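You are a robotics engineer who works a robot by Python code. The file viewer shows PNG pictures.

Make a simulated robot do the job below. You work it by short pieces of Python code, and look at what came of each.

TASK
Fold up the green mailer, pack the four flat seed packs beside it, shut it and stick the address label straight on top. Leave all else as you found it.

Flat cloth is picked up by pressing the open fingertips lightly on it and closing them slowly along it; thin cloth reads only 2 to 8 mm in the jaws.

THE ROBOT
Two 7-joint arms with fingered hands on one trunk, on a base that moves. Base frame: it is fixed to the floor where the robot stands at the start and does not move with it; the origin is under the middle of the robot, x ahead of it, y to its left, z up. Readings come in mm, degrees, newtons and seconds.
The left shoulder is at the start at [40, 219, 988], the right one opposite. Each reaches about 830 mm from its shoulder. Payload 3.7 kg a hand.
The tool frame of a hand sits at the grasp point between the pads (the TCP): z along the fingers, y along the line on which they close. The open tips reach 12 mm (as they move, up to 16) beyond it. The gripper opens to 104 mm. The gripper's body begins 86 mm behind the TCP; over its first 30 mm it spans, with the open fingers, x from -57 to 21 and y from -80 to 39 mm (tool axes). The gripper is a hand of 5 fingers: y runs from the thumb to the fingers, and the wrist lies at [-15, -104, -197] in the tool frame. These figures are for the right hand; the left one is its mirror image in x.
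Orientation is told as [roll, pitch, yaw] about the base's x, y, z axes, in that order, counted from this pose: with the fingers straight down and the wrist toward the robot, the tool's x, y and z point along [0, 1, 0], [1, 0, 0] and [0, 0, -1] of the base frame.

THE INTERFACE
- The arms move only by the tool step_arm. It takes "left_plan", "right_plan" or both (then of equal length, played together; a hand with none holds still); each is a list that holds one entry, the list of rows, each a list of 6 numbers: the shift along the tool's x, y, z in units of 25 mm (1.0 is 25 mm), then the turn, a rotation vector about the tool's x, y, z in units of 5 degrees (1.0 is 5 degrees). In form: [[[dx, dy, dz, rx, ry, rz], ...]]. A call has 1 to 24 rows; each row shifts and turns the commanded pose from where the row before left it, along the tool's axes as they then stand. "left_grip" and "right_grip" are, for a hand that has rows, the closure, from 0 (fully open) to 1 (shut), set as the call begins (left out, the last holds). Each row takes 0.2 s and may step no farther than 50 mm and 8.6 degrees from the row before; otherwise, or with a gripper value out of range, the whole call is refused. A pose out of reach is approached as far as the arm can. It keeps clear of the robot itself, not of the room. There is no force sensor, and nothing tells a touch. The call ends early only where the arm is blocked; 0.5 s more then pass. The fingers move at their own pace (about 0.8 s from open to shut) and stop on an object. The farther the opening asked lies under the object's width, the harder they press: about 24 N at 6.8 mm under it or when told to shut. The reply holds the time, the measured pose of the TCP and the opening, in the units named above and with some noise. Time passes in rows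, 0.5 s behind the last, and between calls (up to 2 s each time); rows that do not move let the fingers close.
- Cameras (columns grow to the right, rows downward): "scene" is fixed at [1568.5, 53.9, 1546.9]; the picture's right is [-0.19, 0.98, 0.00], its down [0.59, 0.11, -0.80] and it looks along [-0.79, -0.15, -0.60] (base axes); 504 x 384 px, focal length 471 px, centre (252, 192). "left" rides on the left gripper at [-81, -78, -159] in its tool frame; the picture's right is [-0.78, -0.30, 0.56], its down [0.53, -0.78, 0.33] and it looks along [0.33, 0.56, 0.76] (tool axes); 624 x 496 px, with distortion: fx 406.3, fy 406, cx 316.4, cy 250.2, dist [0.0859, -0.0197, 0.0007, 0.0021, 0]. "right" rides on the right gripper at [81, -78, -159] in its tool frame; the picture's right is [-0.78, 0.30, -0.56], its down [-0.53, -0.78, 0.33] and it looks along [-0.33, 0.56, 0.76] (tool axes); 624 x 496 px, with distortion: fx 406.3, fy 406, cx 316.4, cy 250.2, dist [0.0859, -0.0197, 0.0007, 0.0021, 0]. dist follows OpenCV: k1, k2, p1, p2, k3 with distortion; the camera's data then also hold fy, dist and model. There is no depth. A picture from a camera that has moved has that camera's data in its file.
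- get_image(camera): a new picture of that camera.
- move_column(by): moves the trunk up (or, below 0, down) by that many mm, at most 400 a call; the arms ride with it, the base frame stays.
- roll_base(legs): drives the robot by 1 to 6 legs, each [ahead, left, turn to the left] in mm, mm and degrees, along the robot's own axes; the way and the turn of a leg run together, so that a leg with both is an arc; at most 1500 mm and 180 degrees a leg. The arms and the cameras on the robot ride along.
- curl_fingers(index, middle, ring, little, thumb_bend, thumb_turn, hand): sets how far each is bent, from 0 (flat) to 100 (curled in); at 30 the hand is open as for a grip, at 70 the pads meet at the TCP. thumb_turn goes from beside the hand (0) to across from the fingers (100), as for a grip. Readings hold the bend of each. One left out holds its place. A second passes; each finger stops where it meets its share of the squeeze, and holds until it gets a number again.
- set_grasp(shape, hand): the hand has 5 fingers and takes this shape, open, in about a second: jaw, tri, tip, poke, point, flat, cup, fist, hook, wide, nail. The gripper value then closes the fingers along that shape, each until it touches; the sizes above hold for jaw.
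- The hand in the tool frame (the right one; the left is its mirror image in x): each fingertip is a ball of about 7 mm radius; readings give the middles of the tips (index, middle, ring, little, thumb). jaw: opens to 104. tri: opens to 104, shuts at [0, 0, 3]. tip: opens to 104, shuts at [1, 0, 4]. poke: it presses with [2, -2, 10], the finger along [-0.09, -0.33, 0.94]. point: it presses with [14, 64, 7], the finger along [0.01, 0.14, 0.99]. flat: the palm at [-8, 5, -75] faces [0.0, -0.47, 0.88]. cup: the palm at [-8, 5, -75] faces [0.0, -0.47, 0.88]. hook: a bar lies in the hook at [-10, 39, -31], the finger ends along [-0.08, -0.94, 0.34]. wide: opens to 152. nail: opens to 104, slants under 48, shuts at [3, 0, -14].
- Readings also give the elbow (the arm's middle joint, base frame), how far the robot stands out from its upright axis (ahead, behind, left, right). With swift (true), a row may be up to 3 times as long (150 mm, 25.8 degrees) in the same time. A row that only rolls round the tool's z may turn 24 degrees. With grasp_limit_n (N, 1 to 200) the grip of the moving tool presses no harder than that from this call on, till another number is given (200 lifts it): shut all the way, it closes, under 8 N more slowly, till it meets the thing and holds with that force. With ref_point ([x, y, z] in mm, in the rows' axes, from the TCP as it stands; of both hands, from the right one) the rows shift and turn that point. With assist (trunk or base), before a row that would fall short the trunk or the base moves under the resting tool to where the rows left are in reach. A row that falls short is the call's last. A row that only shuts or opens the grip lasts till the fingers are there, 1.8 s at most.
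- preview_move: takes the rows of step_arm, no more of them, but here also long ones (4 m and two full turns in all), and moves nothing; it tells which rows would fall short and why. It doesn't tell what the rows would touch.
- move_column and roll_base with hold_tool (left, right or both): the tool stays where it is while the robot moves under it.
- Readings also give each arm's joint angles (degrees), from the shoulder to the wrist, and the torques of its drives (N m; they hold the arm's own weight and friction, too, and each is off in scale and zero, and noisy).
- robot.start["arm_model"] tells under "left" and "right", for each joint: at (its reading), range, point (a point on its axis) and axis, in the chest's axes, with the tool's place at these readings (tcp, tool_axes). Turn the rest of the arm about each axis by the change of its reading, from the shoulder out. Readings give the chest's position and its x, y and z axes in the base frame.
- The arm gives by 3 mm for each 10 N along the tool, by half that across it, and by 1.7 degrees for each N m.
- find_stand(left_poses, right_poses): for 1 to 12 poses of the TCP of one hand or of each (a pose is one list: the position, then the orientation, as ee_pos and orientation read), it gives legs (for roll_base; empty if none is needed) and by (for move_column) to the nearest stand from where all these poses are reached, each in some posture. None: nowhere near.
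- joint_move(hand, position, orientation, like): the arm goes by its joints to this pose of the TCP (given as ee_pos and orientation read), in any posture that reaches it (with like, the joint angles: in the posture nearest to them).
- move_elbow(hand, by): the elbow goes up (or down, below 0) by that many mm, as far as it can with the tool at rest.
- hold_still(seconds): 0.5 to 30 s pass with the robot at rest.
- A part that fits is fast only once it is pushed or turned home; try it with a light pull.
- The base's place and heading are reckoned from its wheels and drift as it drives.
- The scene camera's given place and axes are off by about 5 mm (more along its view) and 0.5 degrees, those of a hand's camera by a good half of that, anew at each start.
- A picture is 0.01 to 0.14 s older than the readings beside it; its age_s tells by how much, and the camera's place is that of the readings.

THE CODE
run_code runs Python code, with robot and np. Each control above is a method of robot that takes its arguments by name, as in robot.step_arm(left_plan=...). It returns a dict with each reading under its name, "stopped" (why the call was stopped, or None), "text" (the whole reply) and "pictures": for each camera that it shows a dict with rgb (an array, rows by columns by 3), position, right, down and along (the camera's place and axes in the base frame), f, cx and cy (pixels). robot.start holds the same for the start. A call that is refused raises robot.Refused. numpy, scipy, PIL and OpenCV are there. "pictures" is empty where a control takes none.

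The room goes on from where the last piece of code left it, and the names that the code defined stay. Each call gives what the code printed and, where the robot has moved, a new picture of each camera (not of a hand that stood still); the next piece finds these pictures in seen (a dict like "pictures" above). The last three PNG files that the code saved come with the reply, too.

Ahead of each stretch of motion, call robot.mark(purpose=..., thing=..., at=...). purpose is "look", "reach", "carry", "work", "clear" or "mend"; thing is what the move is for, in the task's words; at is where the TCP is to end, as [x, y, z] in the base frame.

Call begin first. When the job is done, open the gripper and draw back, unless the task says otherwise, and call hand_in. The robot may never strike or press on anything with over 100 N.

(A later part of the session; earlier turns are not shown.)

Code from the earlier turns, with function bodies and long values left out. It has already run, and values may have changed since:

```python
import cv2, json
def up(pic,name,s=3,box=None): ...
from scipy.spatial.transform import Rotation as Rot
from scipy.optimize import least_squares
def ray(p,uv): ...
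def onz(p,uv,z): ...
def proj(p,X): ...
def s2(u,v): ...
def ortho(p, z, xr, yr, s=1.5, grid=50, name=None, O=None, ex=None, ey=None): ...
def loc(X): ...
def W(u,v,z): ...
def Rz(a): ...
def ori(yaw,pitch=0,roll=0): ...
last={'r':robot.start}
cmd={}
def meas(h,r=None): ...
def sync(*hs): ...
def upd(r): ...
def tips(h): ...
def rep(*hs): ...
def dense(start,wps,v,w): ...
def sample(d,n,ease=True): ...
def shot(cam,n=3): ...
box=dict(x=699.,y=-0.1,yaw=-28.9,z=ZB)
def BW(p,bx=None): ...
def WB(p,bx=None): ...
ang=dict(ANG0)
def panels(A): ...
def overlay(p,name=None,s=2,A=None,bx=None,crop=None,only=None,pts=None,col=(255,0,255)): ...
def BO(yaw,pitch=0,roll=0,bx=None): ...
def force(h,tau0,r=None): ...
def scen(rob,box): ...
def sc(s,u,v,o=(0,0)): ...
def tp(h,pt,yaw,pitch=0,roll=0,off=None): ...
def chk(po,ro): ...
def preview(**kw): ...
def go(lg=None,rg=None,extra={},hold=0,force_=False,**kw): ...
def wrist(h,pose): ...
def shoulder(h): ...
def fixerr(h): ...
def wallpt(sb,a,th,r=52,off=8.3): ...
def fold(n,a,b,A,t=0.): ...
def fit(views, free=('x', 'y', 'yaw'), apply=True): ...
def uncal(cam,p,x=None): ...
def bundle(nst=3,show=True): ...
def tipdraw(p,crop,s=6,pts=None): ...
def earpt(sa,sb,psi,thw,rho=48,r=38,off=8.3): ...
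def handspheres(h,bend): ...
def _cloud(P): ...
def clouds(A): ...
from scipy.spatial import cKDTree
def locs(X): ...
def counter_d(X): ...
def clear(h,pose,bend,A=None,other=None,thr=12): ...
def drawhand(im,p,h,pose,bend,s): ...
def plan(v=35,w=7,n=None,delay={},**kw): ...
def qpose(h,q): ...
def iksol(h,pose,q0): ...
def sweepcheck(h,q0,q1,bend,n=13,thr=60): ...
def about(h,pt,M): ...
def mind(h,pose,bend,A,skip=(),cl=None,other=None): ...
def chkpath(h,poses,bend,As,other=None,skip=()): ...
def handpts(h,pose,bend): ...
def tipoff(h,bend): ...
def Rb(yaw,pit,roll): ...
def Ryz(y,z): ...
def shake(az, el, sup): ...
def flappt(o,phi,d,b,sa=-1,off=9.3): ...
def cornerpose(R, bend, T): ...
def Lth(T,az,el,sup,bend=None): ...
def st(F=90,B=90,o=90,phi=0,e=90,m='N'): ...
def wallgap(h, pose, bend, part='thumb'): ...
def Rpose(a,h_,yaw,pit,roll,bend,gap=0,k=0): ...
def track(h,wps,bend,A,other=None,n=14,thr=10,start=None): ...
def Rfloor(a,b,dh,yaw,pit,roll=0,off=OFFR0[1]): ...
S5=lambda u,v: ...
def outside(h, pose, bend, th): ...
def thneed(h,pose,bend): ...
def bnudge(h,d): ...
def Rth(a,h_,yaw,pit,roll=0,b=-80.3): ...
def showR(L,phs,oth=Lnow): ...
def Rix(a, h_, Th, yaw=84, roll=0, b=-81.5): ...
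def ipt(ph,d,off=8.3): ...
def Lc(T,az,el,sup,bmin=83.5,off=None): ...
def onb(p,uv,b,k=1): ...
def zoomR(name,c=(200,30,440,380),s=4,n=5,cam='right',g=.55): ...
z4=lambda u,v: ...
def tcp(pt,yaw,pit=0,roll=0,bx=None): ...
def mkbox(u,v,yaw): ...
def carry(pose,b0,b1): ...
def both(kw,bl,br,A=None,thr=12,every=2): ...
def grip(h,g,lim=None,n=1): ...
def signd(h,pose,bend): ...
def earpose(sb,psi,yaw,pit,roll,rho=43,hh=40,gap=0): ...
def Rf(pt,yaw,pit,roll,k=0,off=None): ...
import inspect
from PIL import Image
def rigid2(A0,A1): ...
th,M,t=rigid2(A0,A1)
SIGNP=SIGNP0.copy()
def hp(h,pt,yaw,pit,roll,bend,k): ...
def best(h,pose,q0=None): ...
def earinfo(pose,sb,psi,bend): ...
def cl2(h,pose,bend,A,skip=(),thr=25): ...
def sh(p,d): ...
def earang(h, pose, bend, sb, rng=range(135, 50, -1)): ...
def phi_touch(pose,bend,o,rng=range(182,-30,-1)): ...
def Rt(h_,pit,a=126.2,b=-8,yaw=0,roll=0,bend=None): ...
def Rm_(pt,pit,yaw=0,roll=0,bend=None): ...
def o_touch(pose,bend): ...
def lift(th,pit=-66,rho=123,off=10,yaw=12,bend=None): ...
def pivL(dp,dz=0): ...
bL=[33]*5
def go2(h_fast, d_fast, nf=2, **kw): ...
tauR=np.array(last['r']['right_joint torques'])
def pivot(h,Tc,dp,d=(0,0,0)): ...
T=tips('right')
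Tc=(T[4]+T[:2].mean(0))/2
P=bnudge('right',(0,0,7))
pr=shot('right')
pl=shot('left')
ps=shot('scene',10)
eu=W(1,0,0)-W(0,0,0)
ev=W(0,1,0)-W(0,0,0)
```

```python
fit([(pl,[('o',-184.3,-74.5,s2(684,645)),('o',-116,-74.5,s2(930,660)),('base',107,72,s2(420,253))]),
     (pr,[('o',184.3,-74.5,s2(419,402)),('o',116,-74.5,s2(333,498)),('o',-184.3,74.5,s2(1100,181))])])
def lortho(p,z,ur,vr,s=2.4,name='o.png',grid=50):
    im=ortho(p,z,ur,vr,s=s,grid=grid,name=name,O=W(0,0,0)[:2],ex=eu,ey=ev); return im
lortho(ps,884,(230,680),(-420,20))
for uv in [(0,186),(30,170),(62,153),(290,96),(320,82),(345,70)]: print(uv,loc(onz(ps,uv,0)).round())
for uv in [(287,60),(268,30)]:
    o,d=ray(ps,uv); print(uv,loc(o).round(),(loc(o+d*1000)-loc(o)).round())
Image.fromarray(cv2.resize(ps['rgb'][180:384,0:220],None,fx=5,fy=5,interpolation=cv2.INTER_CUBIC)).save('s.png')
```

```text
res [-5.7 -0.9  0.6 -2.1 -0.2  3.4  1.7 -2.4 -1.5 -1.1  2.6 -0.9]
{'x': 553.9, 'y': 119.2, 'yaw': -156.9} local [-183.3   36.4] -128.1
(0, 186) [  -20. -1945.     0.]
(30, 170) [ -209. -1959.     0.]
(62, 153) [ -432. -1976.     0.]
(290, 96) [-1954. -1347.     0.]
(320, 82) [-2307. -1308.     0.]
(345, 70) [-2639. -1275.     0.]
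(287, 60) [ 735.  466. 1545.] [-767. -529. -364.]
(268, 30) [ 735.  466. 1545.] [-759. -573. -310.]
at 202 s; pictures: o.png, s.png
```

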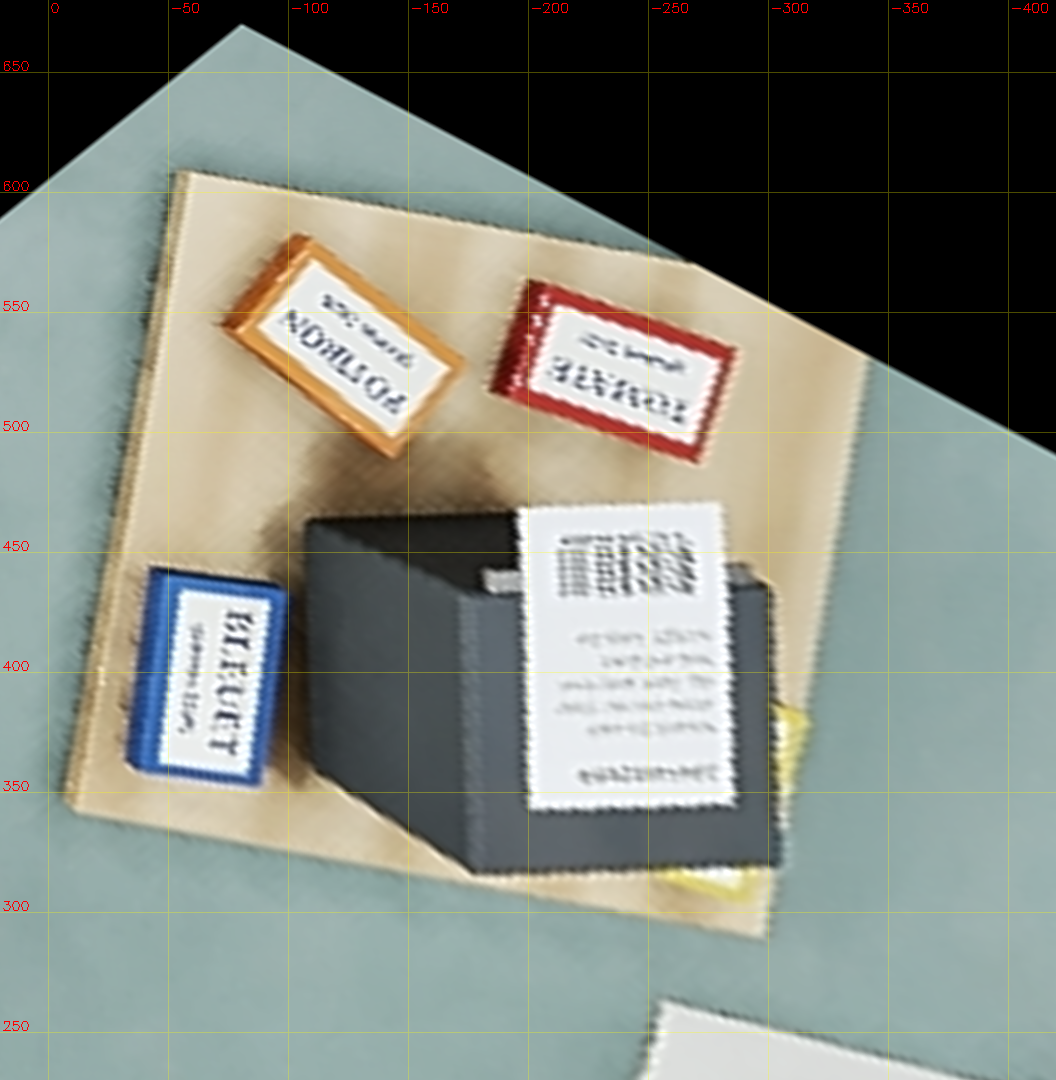

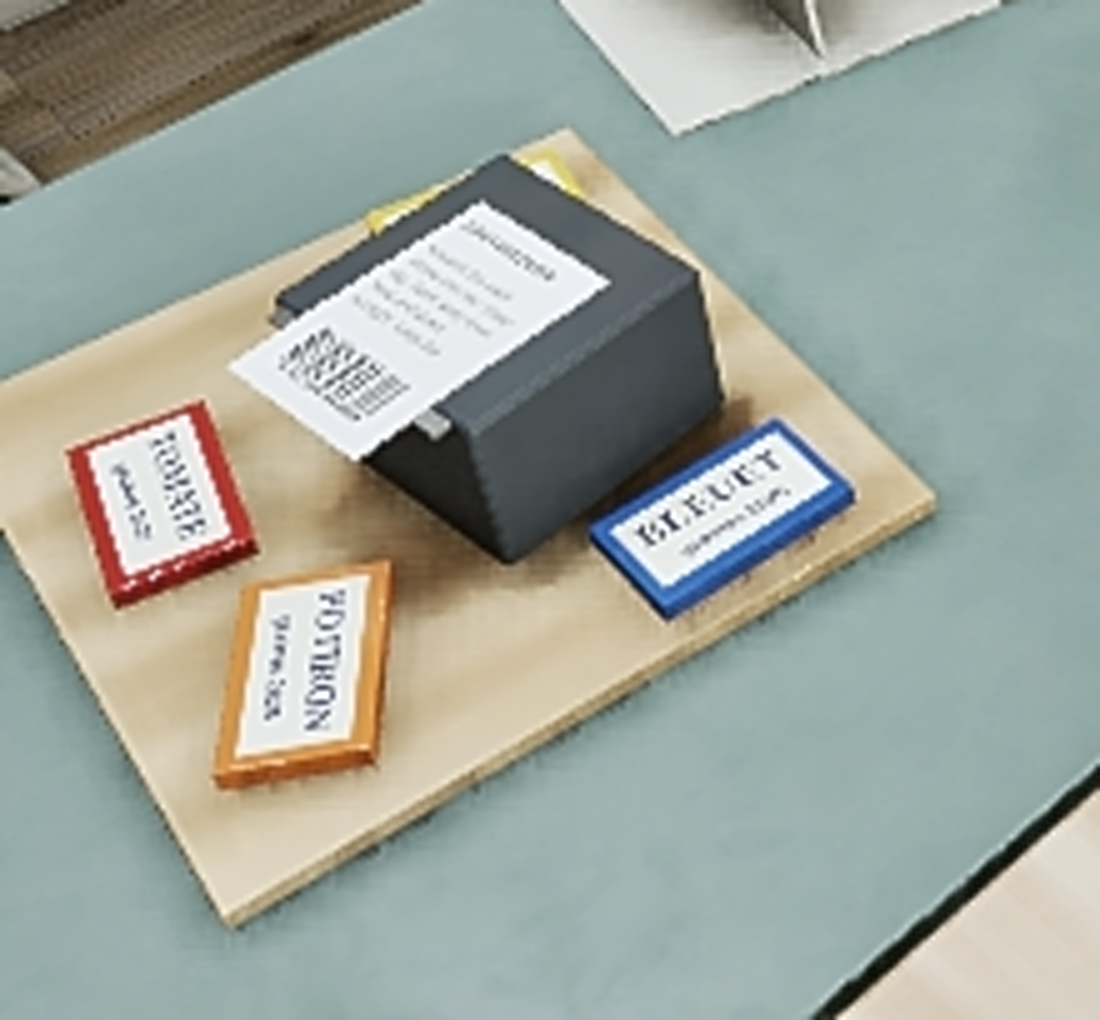

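```python
ang.update(oF=90,rF=90,iF=90,eFF=90,eBF=90)
for uv in [(248,157),(215,131),(276,150),(164,190)]: print(uv,loc(onz(ps,uv,864)).round())
pt=np.array([-128,-212.]); pt0=M.T@(pt-t); print('drag',pt0-pt)
def LP(h,uvz,yaw,pit,roll,bend,k):
    R=ori(yaw-28.8,pit,roll); off=np.zeros(3) if k is None else tipoff(h,bend)[k]; return (W(*uvz)-R@off,R)
b70=[70]*5; b52=[52]*5
SG=LP('right',(pt[0],pt[1],871),30,-24,0,b70,4); SG2=LP('right',(pt0[0],pt0[1],871),30,-24,0,b70,4)
print(locs(SG[0]+tipoff('right',b70)@SG[1].T).round(),clear('right',SG,b70,ang,thr=45),best('right',SG),best('right',SG2))
sync('right')
r1=[bnudge('right',(2,0,62)),(BW((175,0,108)),BO(172,-8,0)),(BW((235,70,90)),BO(163,-18,0))]
r2=[(W(-175,-228,915),SG[1]),(SG[0]+[0,0,14],SG[1])]
track('right',r1,b52,ang,n=8,thr=30); track('right',r2,b70,ang,n=6,thr=30,start=r1[-1])
PN=tcp((-113,-4,37),0,0,20); print(clear('left',PN,bL,ang,thr=15),clear('left',PN,[66]*5,ang,thr=10),best('left',PN))
```

```text
(248, 157) [ -79. -207.  864.]
(215, 131) [-126. -370.  864.]
(276, 150) [-154. -170.  864.]
(164, 190) [ 162. -272.  864.]
drag [-37.5  -1. ]
[[-119. -200.  876.]
 [-110. -214.  876.]
 [-103. -229.  880.]
 [ -98. -243.  892.]
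 [-128. -212.  871.]] ['thumb2~counter 2', 'palm~sign -13'] (array([ 64.,  54., -86.,  83.,  73., -10.,   3.]), 61, 66) (array([ 19.,  31.,  -9.,  93.,  57., -50., -26.]), 51, 64)
[114.  -1.  52.] ['index3~oF 21', 'little3~rF 21', 'index3~iF 15', 'index3~eFF 18', 'little2~B 24', 'middle3~eBF 19', 'little1~lid 18', 'little1~dF 18']
[116.  -1.  87.] ['index3~oF 21', 'index3~rF 16', 'index3~iF 15', 'index3~eFF 26', 'ring3~eBF 26', 'little1~lid 19', 'little1~dF 19']
[126.  -2.  99.] ['middle3~oF 21', 'index3~rF 18', 'index3~iF 18', 'ring3~eBF 29', 'little1~lid 21', 'little1~dF 20']
[155.  -3. 106.] ['index3~oF 26', 'index3~rF 26', 'index3~iF 28', 'little2~lid 30', 'little1~dF 21']
[179.   2. 108.] ['little1~dF 16']
[201.  21. 104.] ['little2~dF 9']
[224.  51.  96.] ['middle2~dF 20']
[235.  70.  90.] ['index2~dF 29']
[235.  90.  85.] []
[229. 125.  73.] ['little1~sign 16']
[216. 154.  61.] ['palm~sign -9']
[197. 174.  48.] ['palm~sign -15']
[171. 191.  35.] ['thumb2~counter 23', 'palm~sign -19']
[156. 199.  28.] ['thumb2~counter 16', 'palm~sign -20']
[] ['thumb2~oN 2', 'little3~rN 4', 'middle3~iN 0', 'index3~eFN 4', 'middle3~eBN 4'] (array([  73.,    7.,  -49.,   20.,   90.,  -91., -127.]), 18, 58)
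at 202 s; pictures: none, as the robot has not moved
```

```python
def RB(x,y,z,yaw,pit=0,roll=0,r=None):
    # pose in the robot's own axes
    bx,by,hd=(r or last['r'])['robot x, y, heading']; return (np.array([bx,by,0])+Rz(hd)@np.array([x,y,z],float),ori(hd+yaw,pit,roll))
RT=RB(390,-340,1010,30,-25,0)
r1=[bnudge('right',(2,-3,64)),(BW((190,-25,125)),BO(172,-6,0)),RT]
PN=tcp((-113,-8,38),0,0,28); print(clear('left',PN,bL,ang,thr=15),best('left',PN),best('right',RT))
l1=[bnudge('left',(-6,0,18)),PN]
track('right',r1,b52,ang,n=8,thr=22); track('left',l1,bL,ang,n=5,thr=14)
kw=dict(left=l1,right=r1,v=40)
if preview(**kw):
    robot.mark(purpose='reach',thing='green mailer',at=[float(x) for x in PN[0]])
    go(**kw); rep()
    pl=shot('left'); overlay(pl,'l.png'); print('L tips',WB(tips('left')).round(1))
```

```text
['index1~rN 15'] (array([  73.,   20.,  -75.,   40.,  118.,  -76., -126.]), 38, 59) (array([-48.,  65.,  48., 128.,  93., -38., -20.]), 16, 26)
[114.  -2.  61.] ['thumb2~oF 21', 'little3~rF 21', 'index3~iF 15', 'index3~eFF 19', 'middle3~eBF 19', 'little1~lid 20', 'little1~dF 20']
[121.  -5. 101.] ['index3~rF 21', 'index3~iF 21']
[174. -21. 121.] []
[217. -25. 131.] []
[261. -12. 138.] []
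[307.  16. 143.] []
[353.  58. 146.] []
[375.  84. 147.] []
[-98. -12.  24.] ['index3~base 9', 'index3~counter 12']
[-104.  -11.   32.] []
[-108.  -10.   36.] []
[-112.   -8.   38.] []
[-113.   -8.   38.] []
rows 11 ['every row is in reach']
left P [653.9 170.7 901.3] err [-0.8 -0.2  0. ] [0.3 0.1 0.1] gap 93.4 bend [34.0, 33.0, 33.0, 34.0, 35.0, 98.0] 
   q [65.4, 16.2, -47.5, 41.0, 93.2, -85.5, -123.2] elbow [495.8, 478.7, 1083.0]
right P [ 245.3 -109.1 1009.9] err [ 3.  -3.6 -0.1] [0.1 0.  0.1] gap 46.5 bend [52.0, 52.0, 52.0, 52.0, 52.0, 100.0] 
   q [-17.9, 47.1, 37.4, 127.1, 83.1, -63.9, -21.1] elbow [-161.0, -17.7, 997.0]
t 205.0 chest [69.5, 379.9, 1200.0] base [66.9, 381.3, -29.1]
L tips [[ -57.2  -11.1   31.5]
 [ -57.7    2.4   39.5]
 [ -55.7   16.8   49.6]
 [ -58.    21.3   72.8]
 [-167.7   -6.9   35.3]]
at 205 s; pictures: scene, right, left, l.png
```

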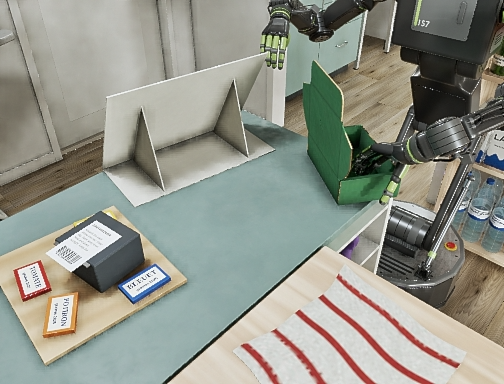

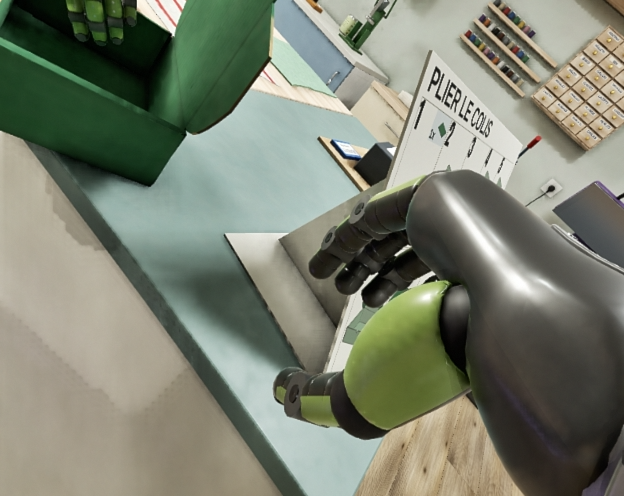

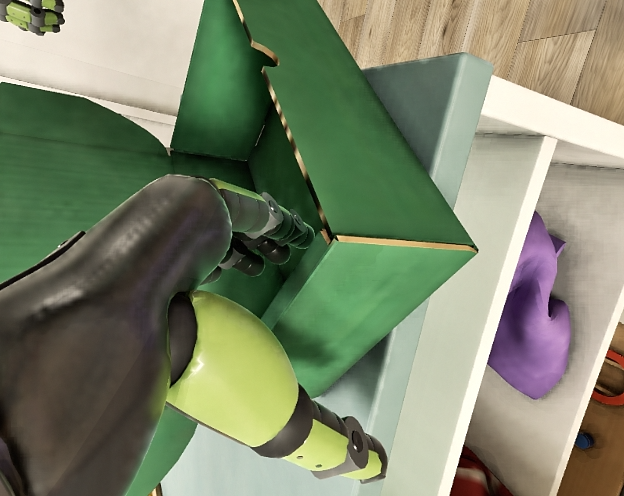

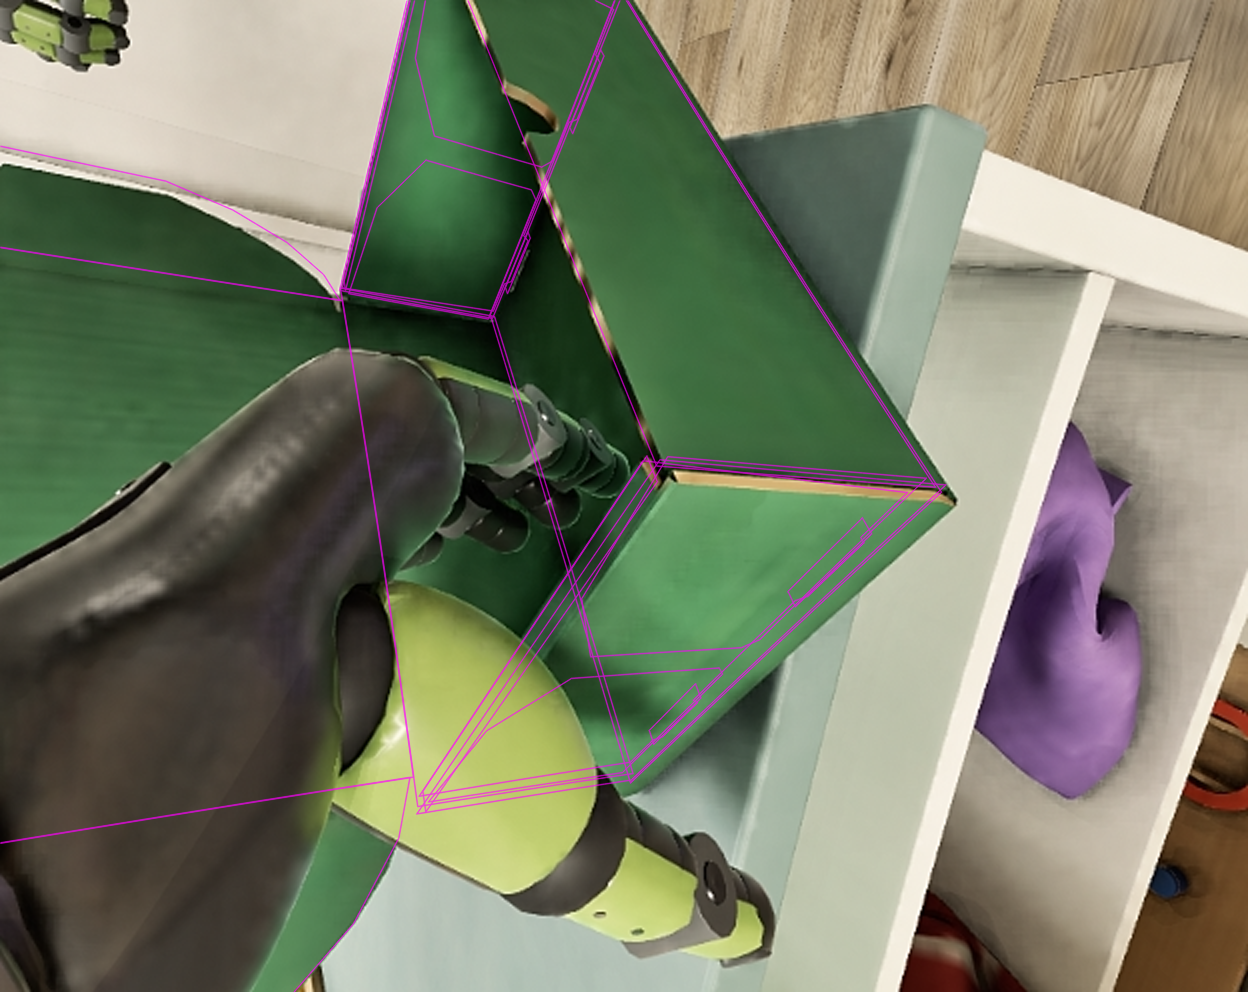

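```python
sync('left')
robot.mark(purpose='reach',thing='green mailer',at=[float(x) for x in cmd['left'][0]])
grip('left',1.0); rep('left'); print('L tips',WB(tips('left')).round(1))
GRel=(WB(meas('left')[0]),Rz(box['yaw']).T@meas('left')[1]); print(GRel)
P=(cmd['left'][0]+[0,0,30],cmd['left'][1])
robot.mark(purpose='carry',thing='green mailer',at=[float(x) for x in P[0]])
go(left=[P],v=14); rep('left')
bx={**box,'z':box['z']+30}
pl=shot('left'); pr=shot('right'); overlay(pl,'l.png',bx=bx); overlay(pr,'r.png',bx=bx)
```

```text
left P [653.6 170.9 901.8] err [-0.3  0.2  0.5] [0. 0. 0.] gap 4.2 bend [71.0, 72.0, 72.0, 31.0, 59.0, 100.0] 
   q [65.5, 16.2, -47.5, 40.9, 93.2, -85.6, -123.2] elbow [495.8, 478.7, 1083.0]
t 209.1 chest [69.1, 380.0, 1200.1] base [66.9, 381.3, -29.1]
L tips [[-112.2  -12.1   33. ]
 [-112.3    4.7   42.1]
 [-112.1   15.9   51.5]
 [ -53.5   19.3   76.8]
 [-131.6   -8.4   36. ]]
(array([-112. ,   -8.5,   38.5]), array([[-0. ,  1. , -0. ],
       [ 0.9,  0. ,  0.5],
       [ 0.5,  0. , -0.9]]))
left P [653.6 171.2 930.9] err [-0.3  0.5 -0.4] [ 0.  -0.1  0.2] gap 5.2 bend [71.0, 71.0, 71.0, 31.0, 59.0, 100.0] 
   q [67.0, 17.4, -46.7, 44.9, 93.2, -87.5, -119.1] elbow [499.1, 484.6, 1094.5]
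t 210.4 chest [69.5, 379.9, 1200.0] base [66.9, 381.3, -29.1]
at 210 s; pictures: scene, left, l.png, r.png
```

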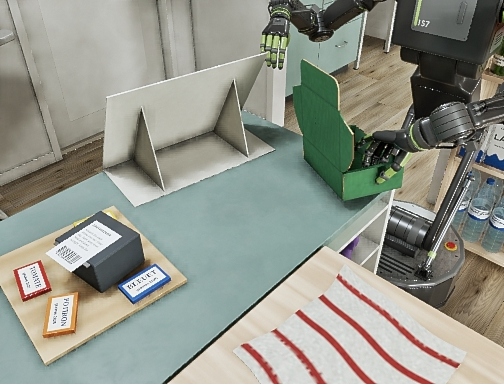

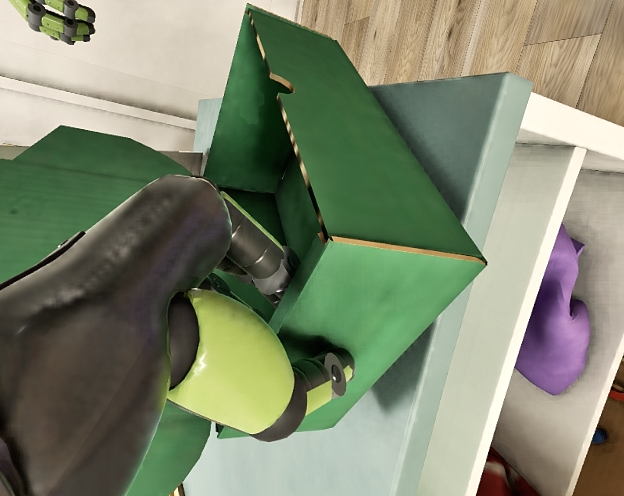

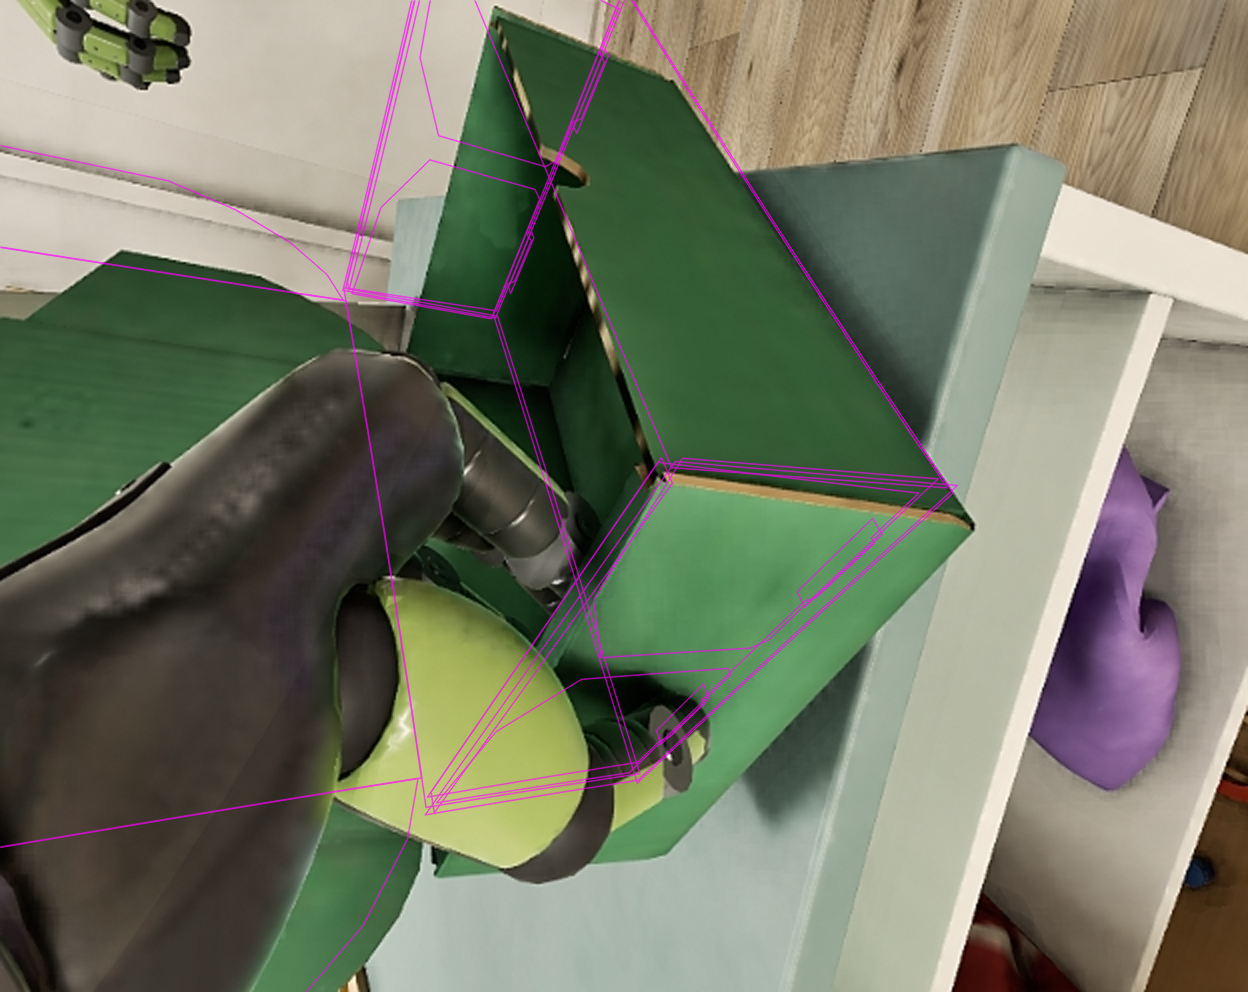

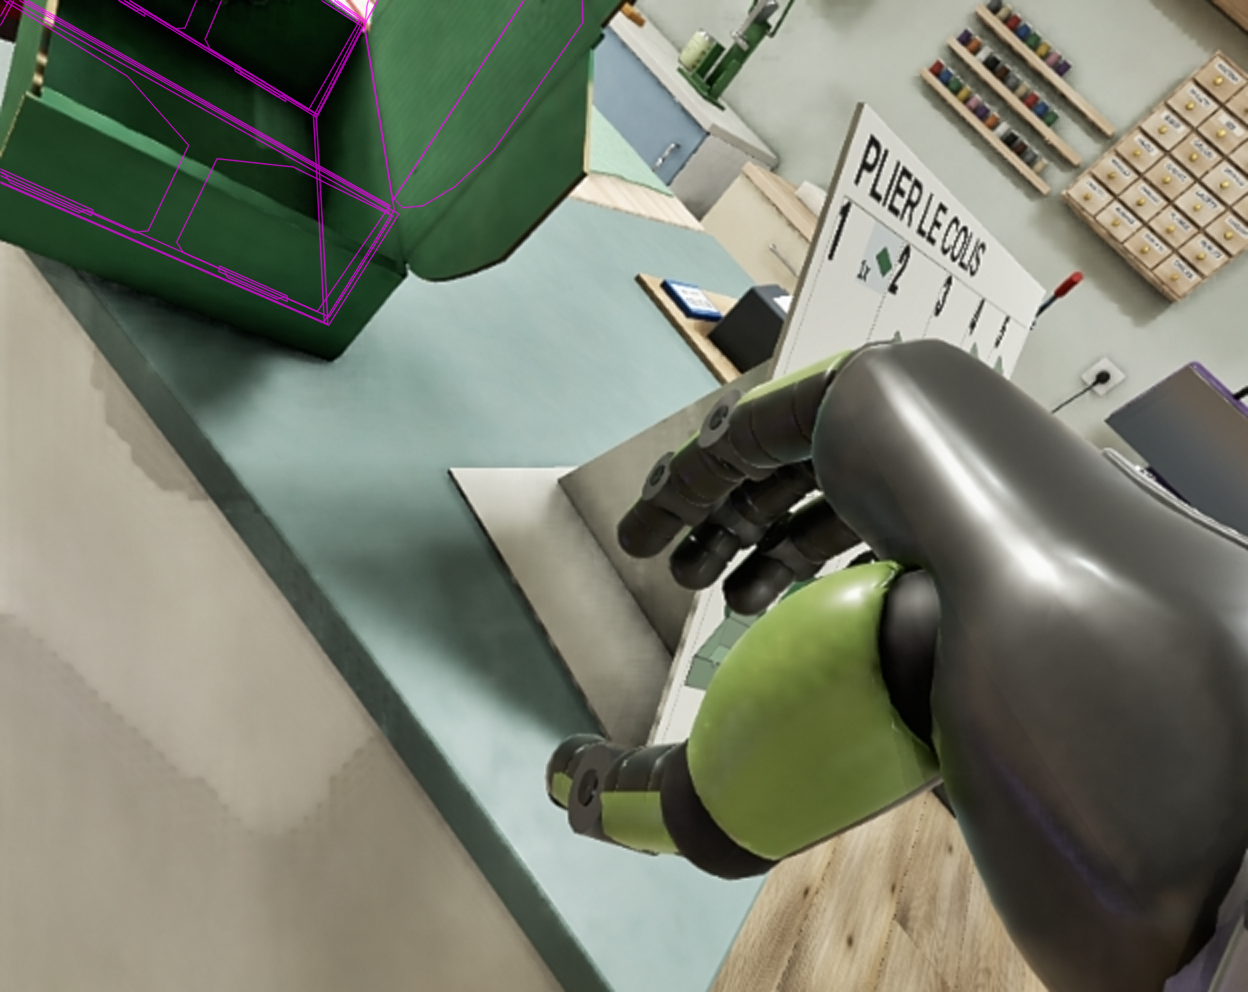

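```python
def fit6(views,x0=None,A=None):
    A=A or ang
    if x0 is None: x0=np.r_[box['x'],box['y'],box['z'],Rot.from_matrix(Rz(box['yaw'])).as_rotvec()]
    def f(x):
        R=Rot.from_rotvec(x[3:]).as_matrix()
        return np.concatenate([(proj(p,x[:3]+np.array([o[0] for o in ob],float)@R.T)-np.array([o[1] for o in ob])).ravel() for p,ob in views])
    s=least_squares(f,x0,loss='soft_l1',f_scale=2,x_scale=[10,10,10,.05,.05,.05]); R=Rot.from_rotvec(s.x[3:]).as_matrix(); e=Rot.from_matrix(R).as_euler('ZYX',degrees=True)
    print('res',s.fun.round(1)); print('local',loc(s.x[:3]).round(1),'yaw',round(e[0]+28.8,1),'pitch(far down)',e[1].round(1),'roll',e[2].round(1)); return s.x,R
x6,R6=fit6([(pl,[((-118,-75,69),s2(672,478)),((-118,-75,-2),s2(972,527)),((-118,75,69),s2(437,876)),((118,-75,69),s2(495,9)),((118,-75,-2),s2(672,80)),((107,72,0),s2(550,385))]),
   (pr,[((118,-75,69),s2(28,95)),((118,75,-2),s2(335,360)),((118,75,69),s2(408,272))])])
print([ (x6[:3]+R6@c)[2].round(1) for c in [(-118,-75,-2.6),(-118,75,-2.6),(118,75,-2.6),(118,-75,-2.6)]])
```

```text
res [-0.8  0.4  6.8  0.1 -0.6 -0.9  0.1 -2.7  0.9 -1.  -0.7  3.4  1.2 -0.3  2.1  1.5  0.7  1.5]
local [-166.3   40.5  878.3] yaw -123.2 pitch(far down) 6.9 roll -0.8
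[np.float64(890.8), np.float64(888.8), np.float64(860.6), np.float64(862.6)]
at 210 s; pictures: none, as the robot has not moved
```

```python
P=pivot('left',cmd['left'][0],-12,(0,0,25))
print(best('left',P))
robot.mark(purpose='carry',thing='green mailer',at=[float(x) for x in P[0]])
go(left=[P],v=14,w=4); rep('left'); print('L tips',WB(tips('left')).round(1))
pl=shot('left'); pr=shot('right'); up(pl,'l.png',2); up(pr,'r.png',2)
```

```text
(array([  75.,   14.,  -56.,   24.,  112.,  -93., -127.]), 22, 56)
left P [654.5 170.5 958. ] err [ 0.6 -0.2  1.7] [-0.3 -0.3 -0.2] gap 4.4 bend [71.0, 72.0, 72.0, 31.0, 59.0, 100.0] 
   q [72.4, 12.6, -42.3, 26.3, 99.3, -95.3, -125.7] elbow [500.5, 458.5, 1117.7]
t 211.7 chest [69.6, 379.7, 1200.0] base [66.9, 381.3, -29.1]
L tips [[-111.8  -11.3   89.2]
 [-113.7    2.8   97.1]
 [-114.4   16.6  106.9]
 [ -63.2   19.5  144.5]
 [-129.8   -7.6   88.2]]
at 212 s; pictures: scene, left, l.png, r.png
```

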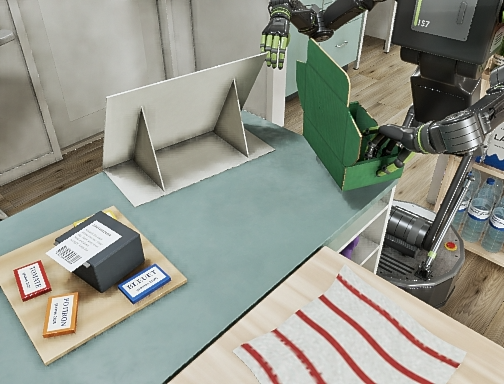

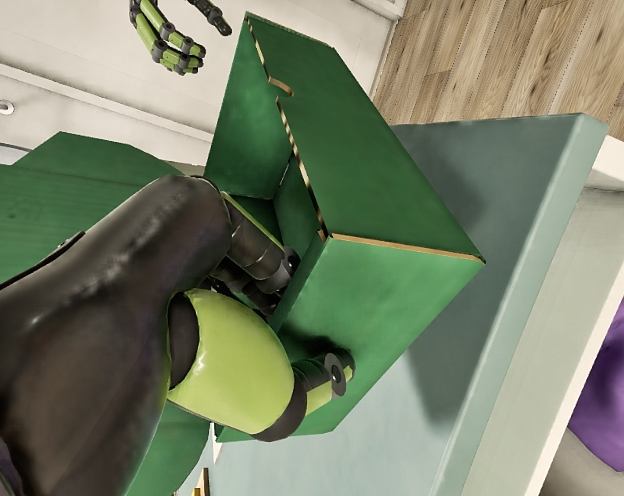

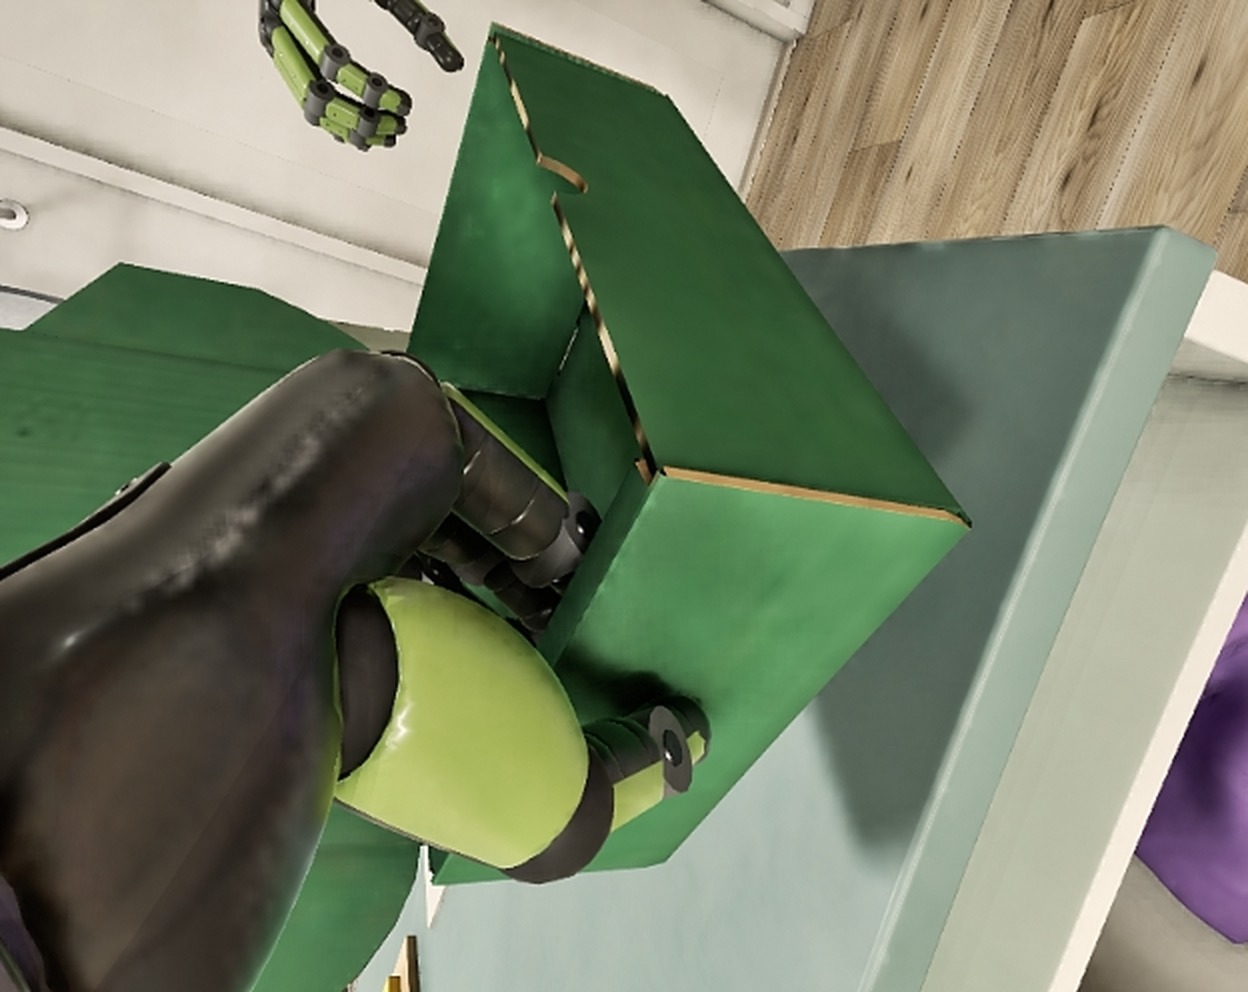

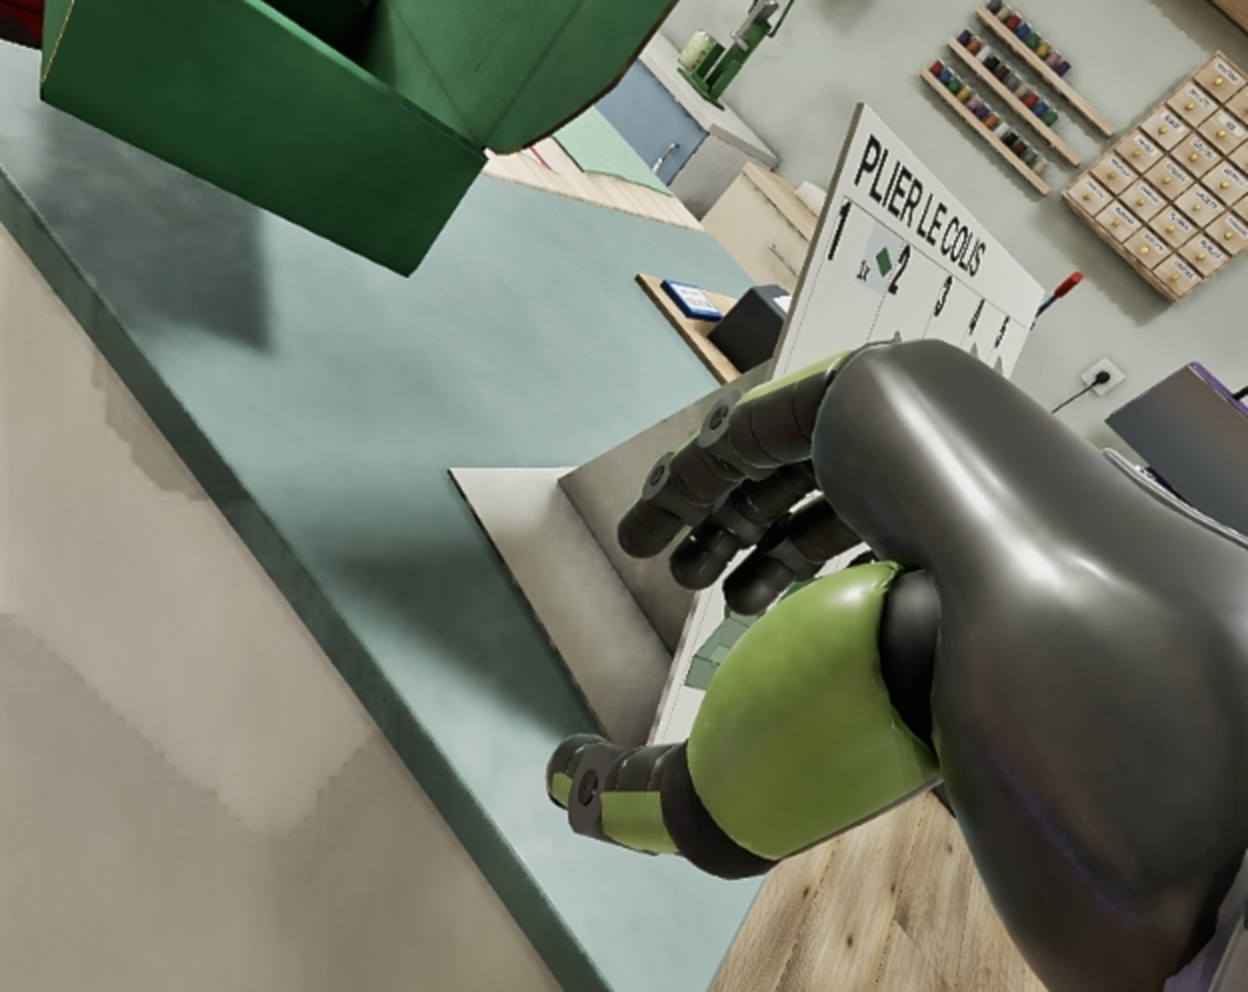

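```python
x6,R6=fit6([(pl,[((-118,-75,69),s2(666,472)),((-118,-75,-2),s2(969,526)),((-118,75,69),s2(434,884)),((118,-75,69),s2(493,24)),((118,-75,-2),s2(668,96)),((107,72,0),s2(546,398))]),
   (pr,[((118,-75,-2),s2(42,97)),((118,75,-2),s2(410,275)),((118,75,69),s2(486,153))])],x0=x6+[0,0,60,0,0,0])
Pm,Rm=meas('left'); GB=(Rm.T@(x6[:3]-Pm),Rm.T@R6)    # box pose in the left tool frame
def handfor(Pb,Rb): R=Rb@GB[1].T; return (Pb-R@GB[0],R)
def boxat(pose): return pose[0]+pose[1]@GB[0],pose[1]@GB[1]
bx_,by_,hd=last['r']['robot x, y, heading']
CP=handfor(np.array([bx_,by_,0])+Rz(hd)@np.array([385,40,935.]),Rz(hd-98))
print(loc(CP[0]),best('left',CP),np.linalg.norm(wrist('left',CP)-shoulder('left')))
allp=np.vstack(list(panels(ang).values()))
for po in sample(dense(cmd['left'],[CP],35,7),5):
    Pb,Rb=boxat(po); X=locs(Pb+allp@Rb.T); print(X.min(0).round(),X.max(0).round(),np.min(cKDTree(SIGNP).query(X)[0]).round(),cKDTree(locs(handpts('right',cmd['right'],b52)[0])).query(X)[0].min().round())
print({k:v for k,v in last['r'].items() if 'stand' in k}); preview(left=[CP])
```

```text
res [-0.6  0.9  5.1 -0.4 -1.2 -0.2 -0.7 -1.5 -0.2 -1.1 -0.4  2.9 -1.2  1.2  1.2  1.2  1.9  1.1]
local [-169.    33.5  924.2] yaw -122.2 pitch(far down) -4.8 roll -1.3
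[-346.6  174.3  977.5] (array([  92.,   71., -105.,  127.,  111.,  -32.,  -74.]), 17, 45) 310.5284977734333
[-313. -137.  912.] [ -36.  176. 1202.] 97.0 200.0
[-351. -131.  918.] [ -97.  181. 1204.] 117.0 187.0
[-388. -123.  924.] [-158.  194. 1206.] 143.0 182.0
[-424. -111.  931.] [-221.  213. 1208.] 172.0 184.0
[-441. -105.  934.] [-253.  222. 1210.] 188.0 188.0
{'stands out': [682.0, 317.0, 343.0, 534.0]}
rows 8 ['every row is in reach']
at 212 s; pictures: scene
```

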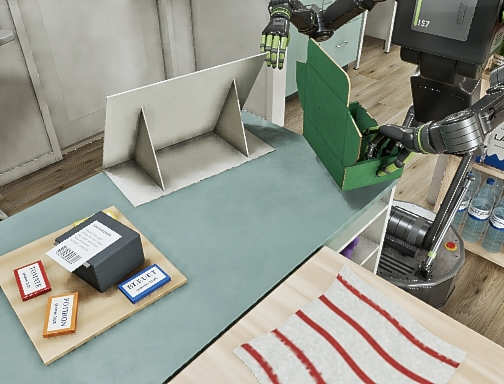

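```python
dest=W(675,-405,900)
robot.mark(purpose='carry',thing='green mailer',at=[float(x) for x in W(560,-405,900)])
go(left=[CP],v=30,w=5)
ps0=shot('scene',3)
r=upd(robot.roll_base(legs=[[-15,-600,0],[130,-310,0],[560,0,0]]))
print(r['stopped'],[l for l in r['text'].split('\n') if not l.startswith(('left_','right_','chest','trunk'))]); sync(); rep()
bx_,by_,hd=last['r']['robot x, y, heading']; print(loc([bx_,by_,0]),hd+28.8)
pl=shot('left'); pr=shot('right'); up(pl,'l.png',2); up(pr,'r.png',2)
```

```text
None ['time_s: 227.8', 'robot x, y, heading: [232.2, -718.5, -26.9]', 'stands out: [446.0, 317.0, 565.0, 532.0]']
left P [ 643.1 -765.5  978. ] err [0. 0. 0.] [0. 0. 0.] gap 4.0 bend [71.0, 72.0, 71.0, 31.0, 59.0, 100.0] 
   q [29.0, 59.2, -29.4, 126.7, 92.9, -61.3, -66.1] elbow [578.5, -348.6, 1059.4]
right P [  427.7 -1201.3  1010.5] err [0. 0. 0.] [0. 0. 0.] gap 46.5 bend [52.0, 52.0, 52.0, 52.0, 52.0, 100.0] 
   q [-17.4, 46.7, 37.2, 127.0, 82.9, -64.4, -21.2] elbow [18.1, -1125.6, 995.7]
t 227.8 chest [232.5, -719.9, 1200.3] base [232.2, -718.5, -26.9]
[ -61.6 -852.7    0. ] 1.9000000000000021
at 228 s; pictures: scene, right, left, l.png, r.png
```

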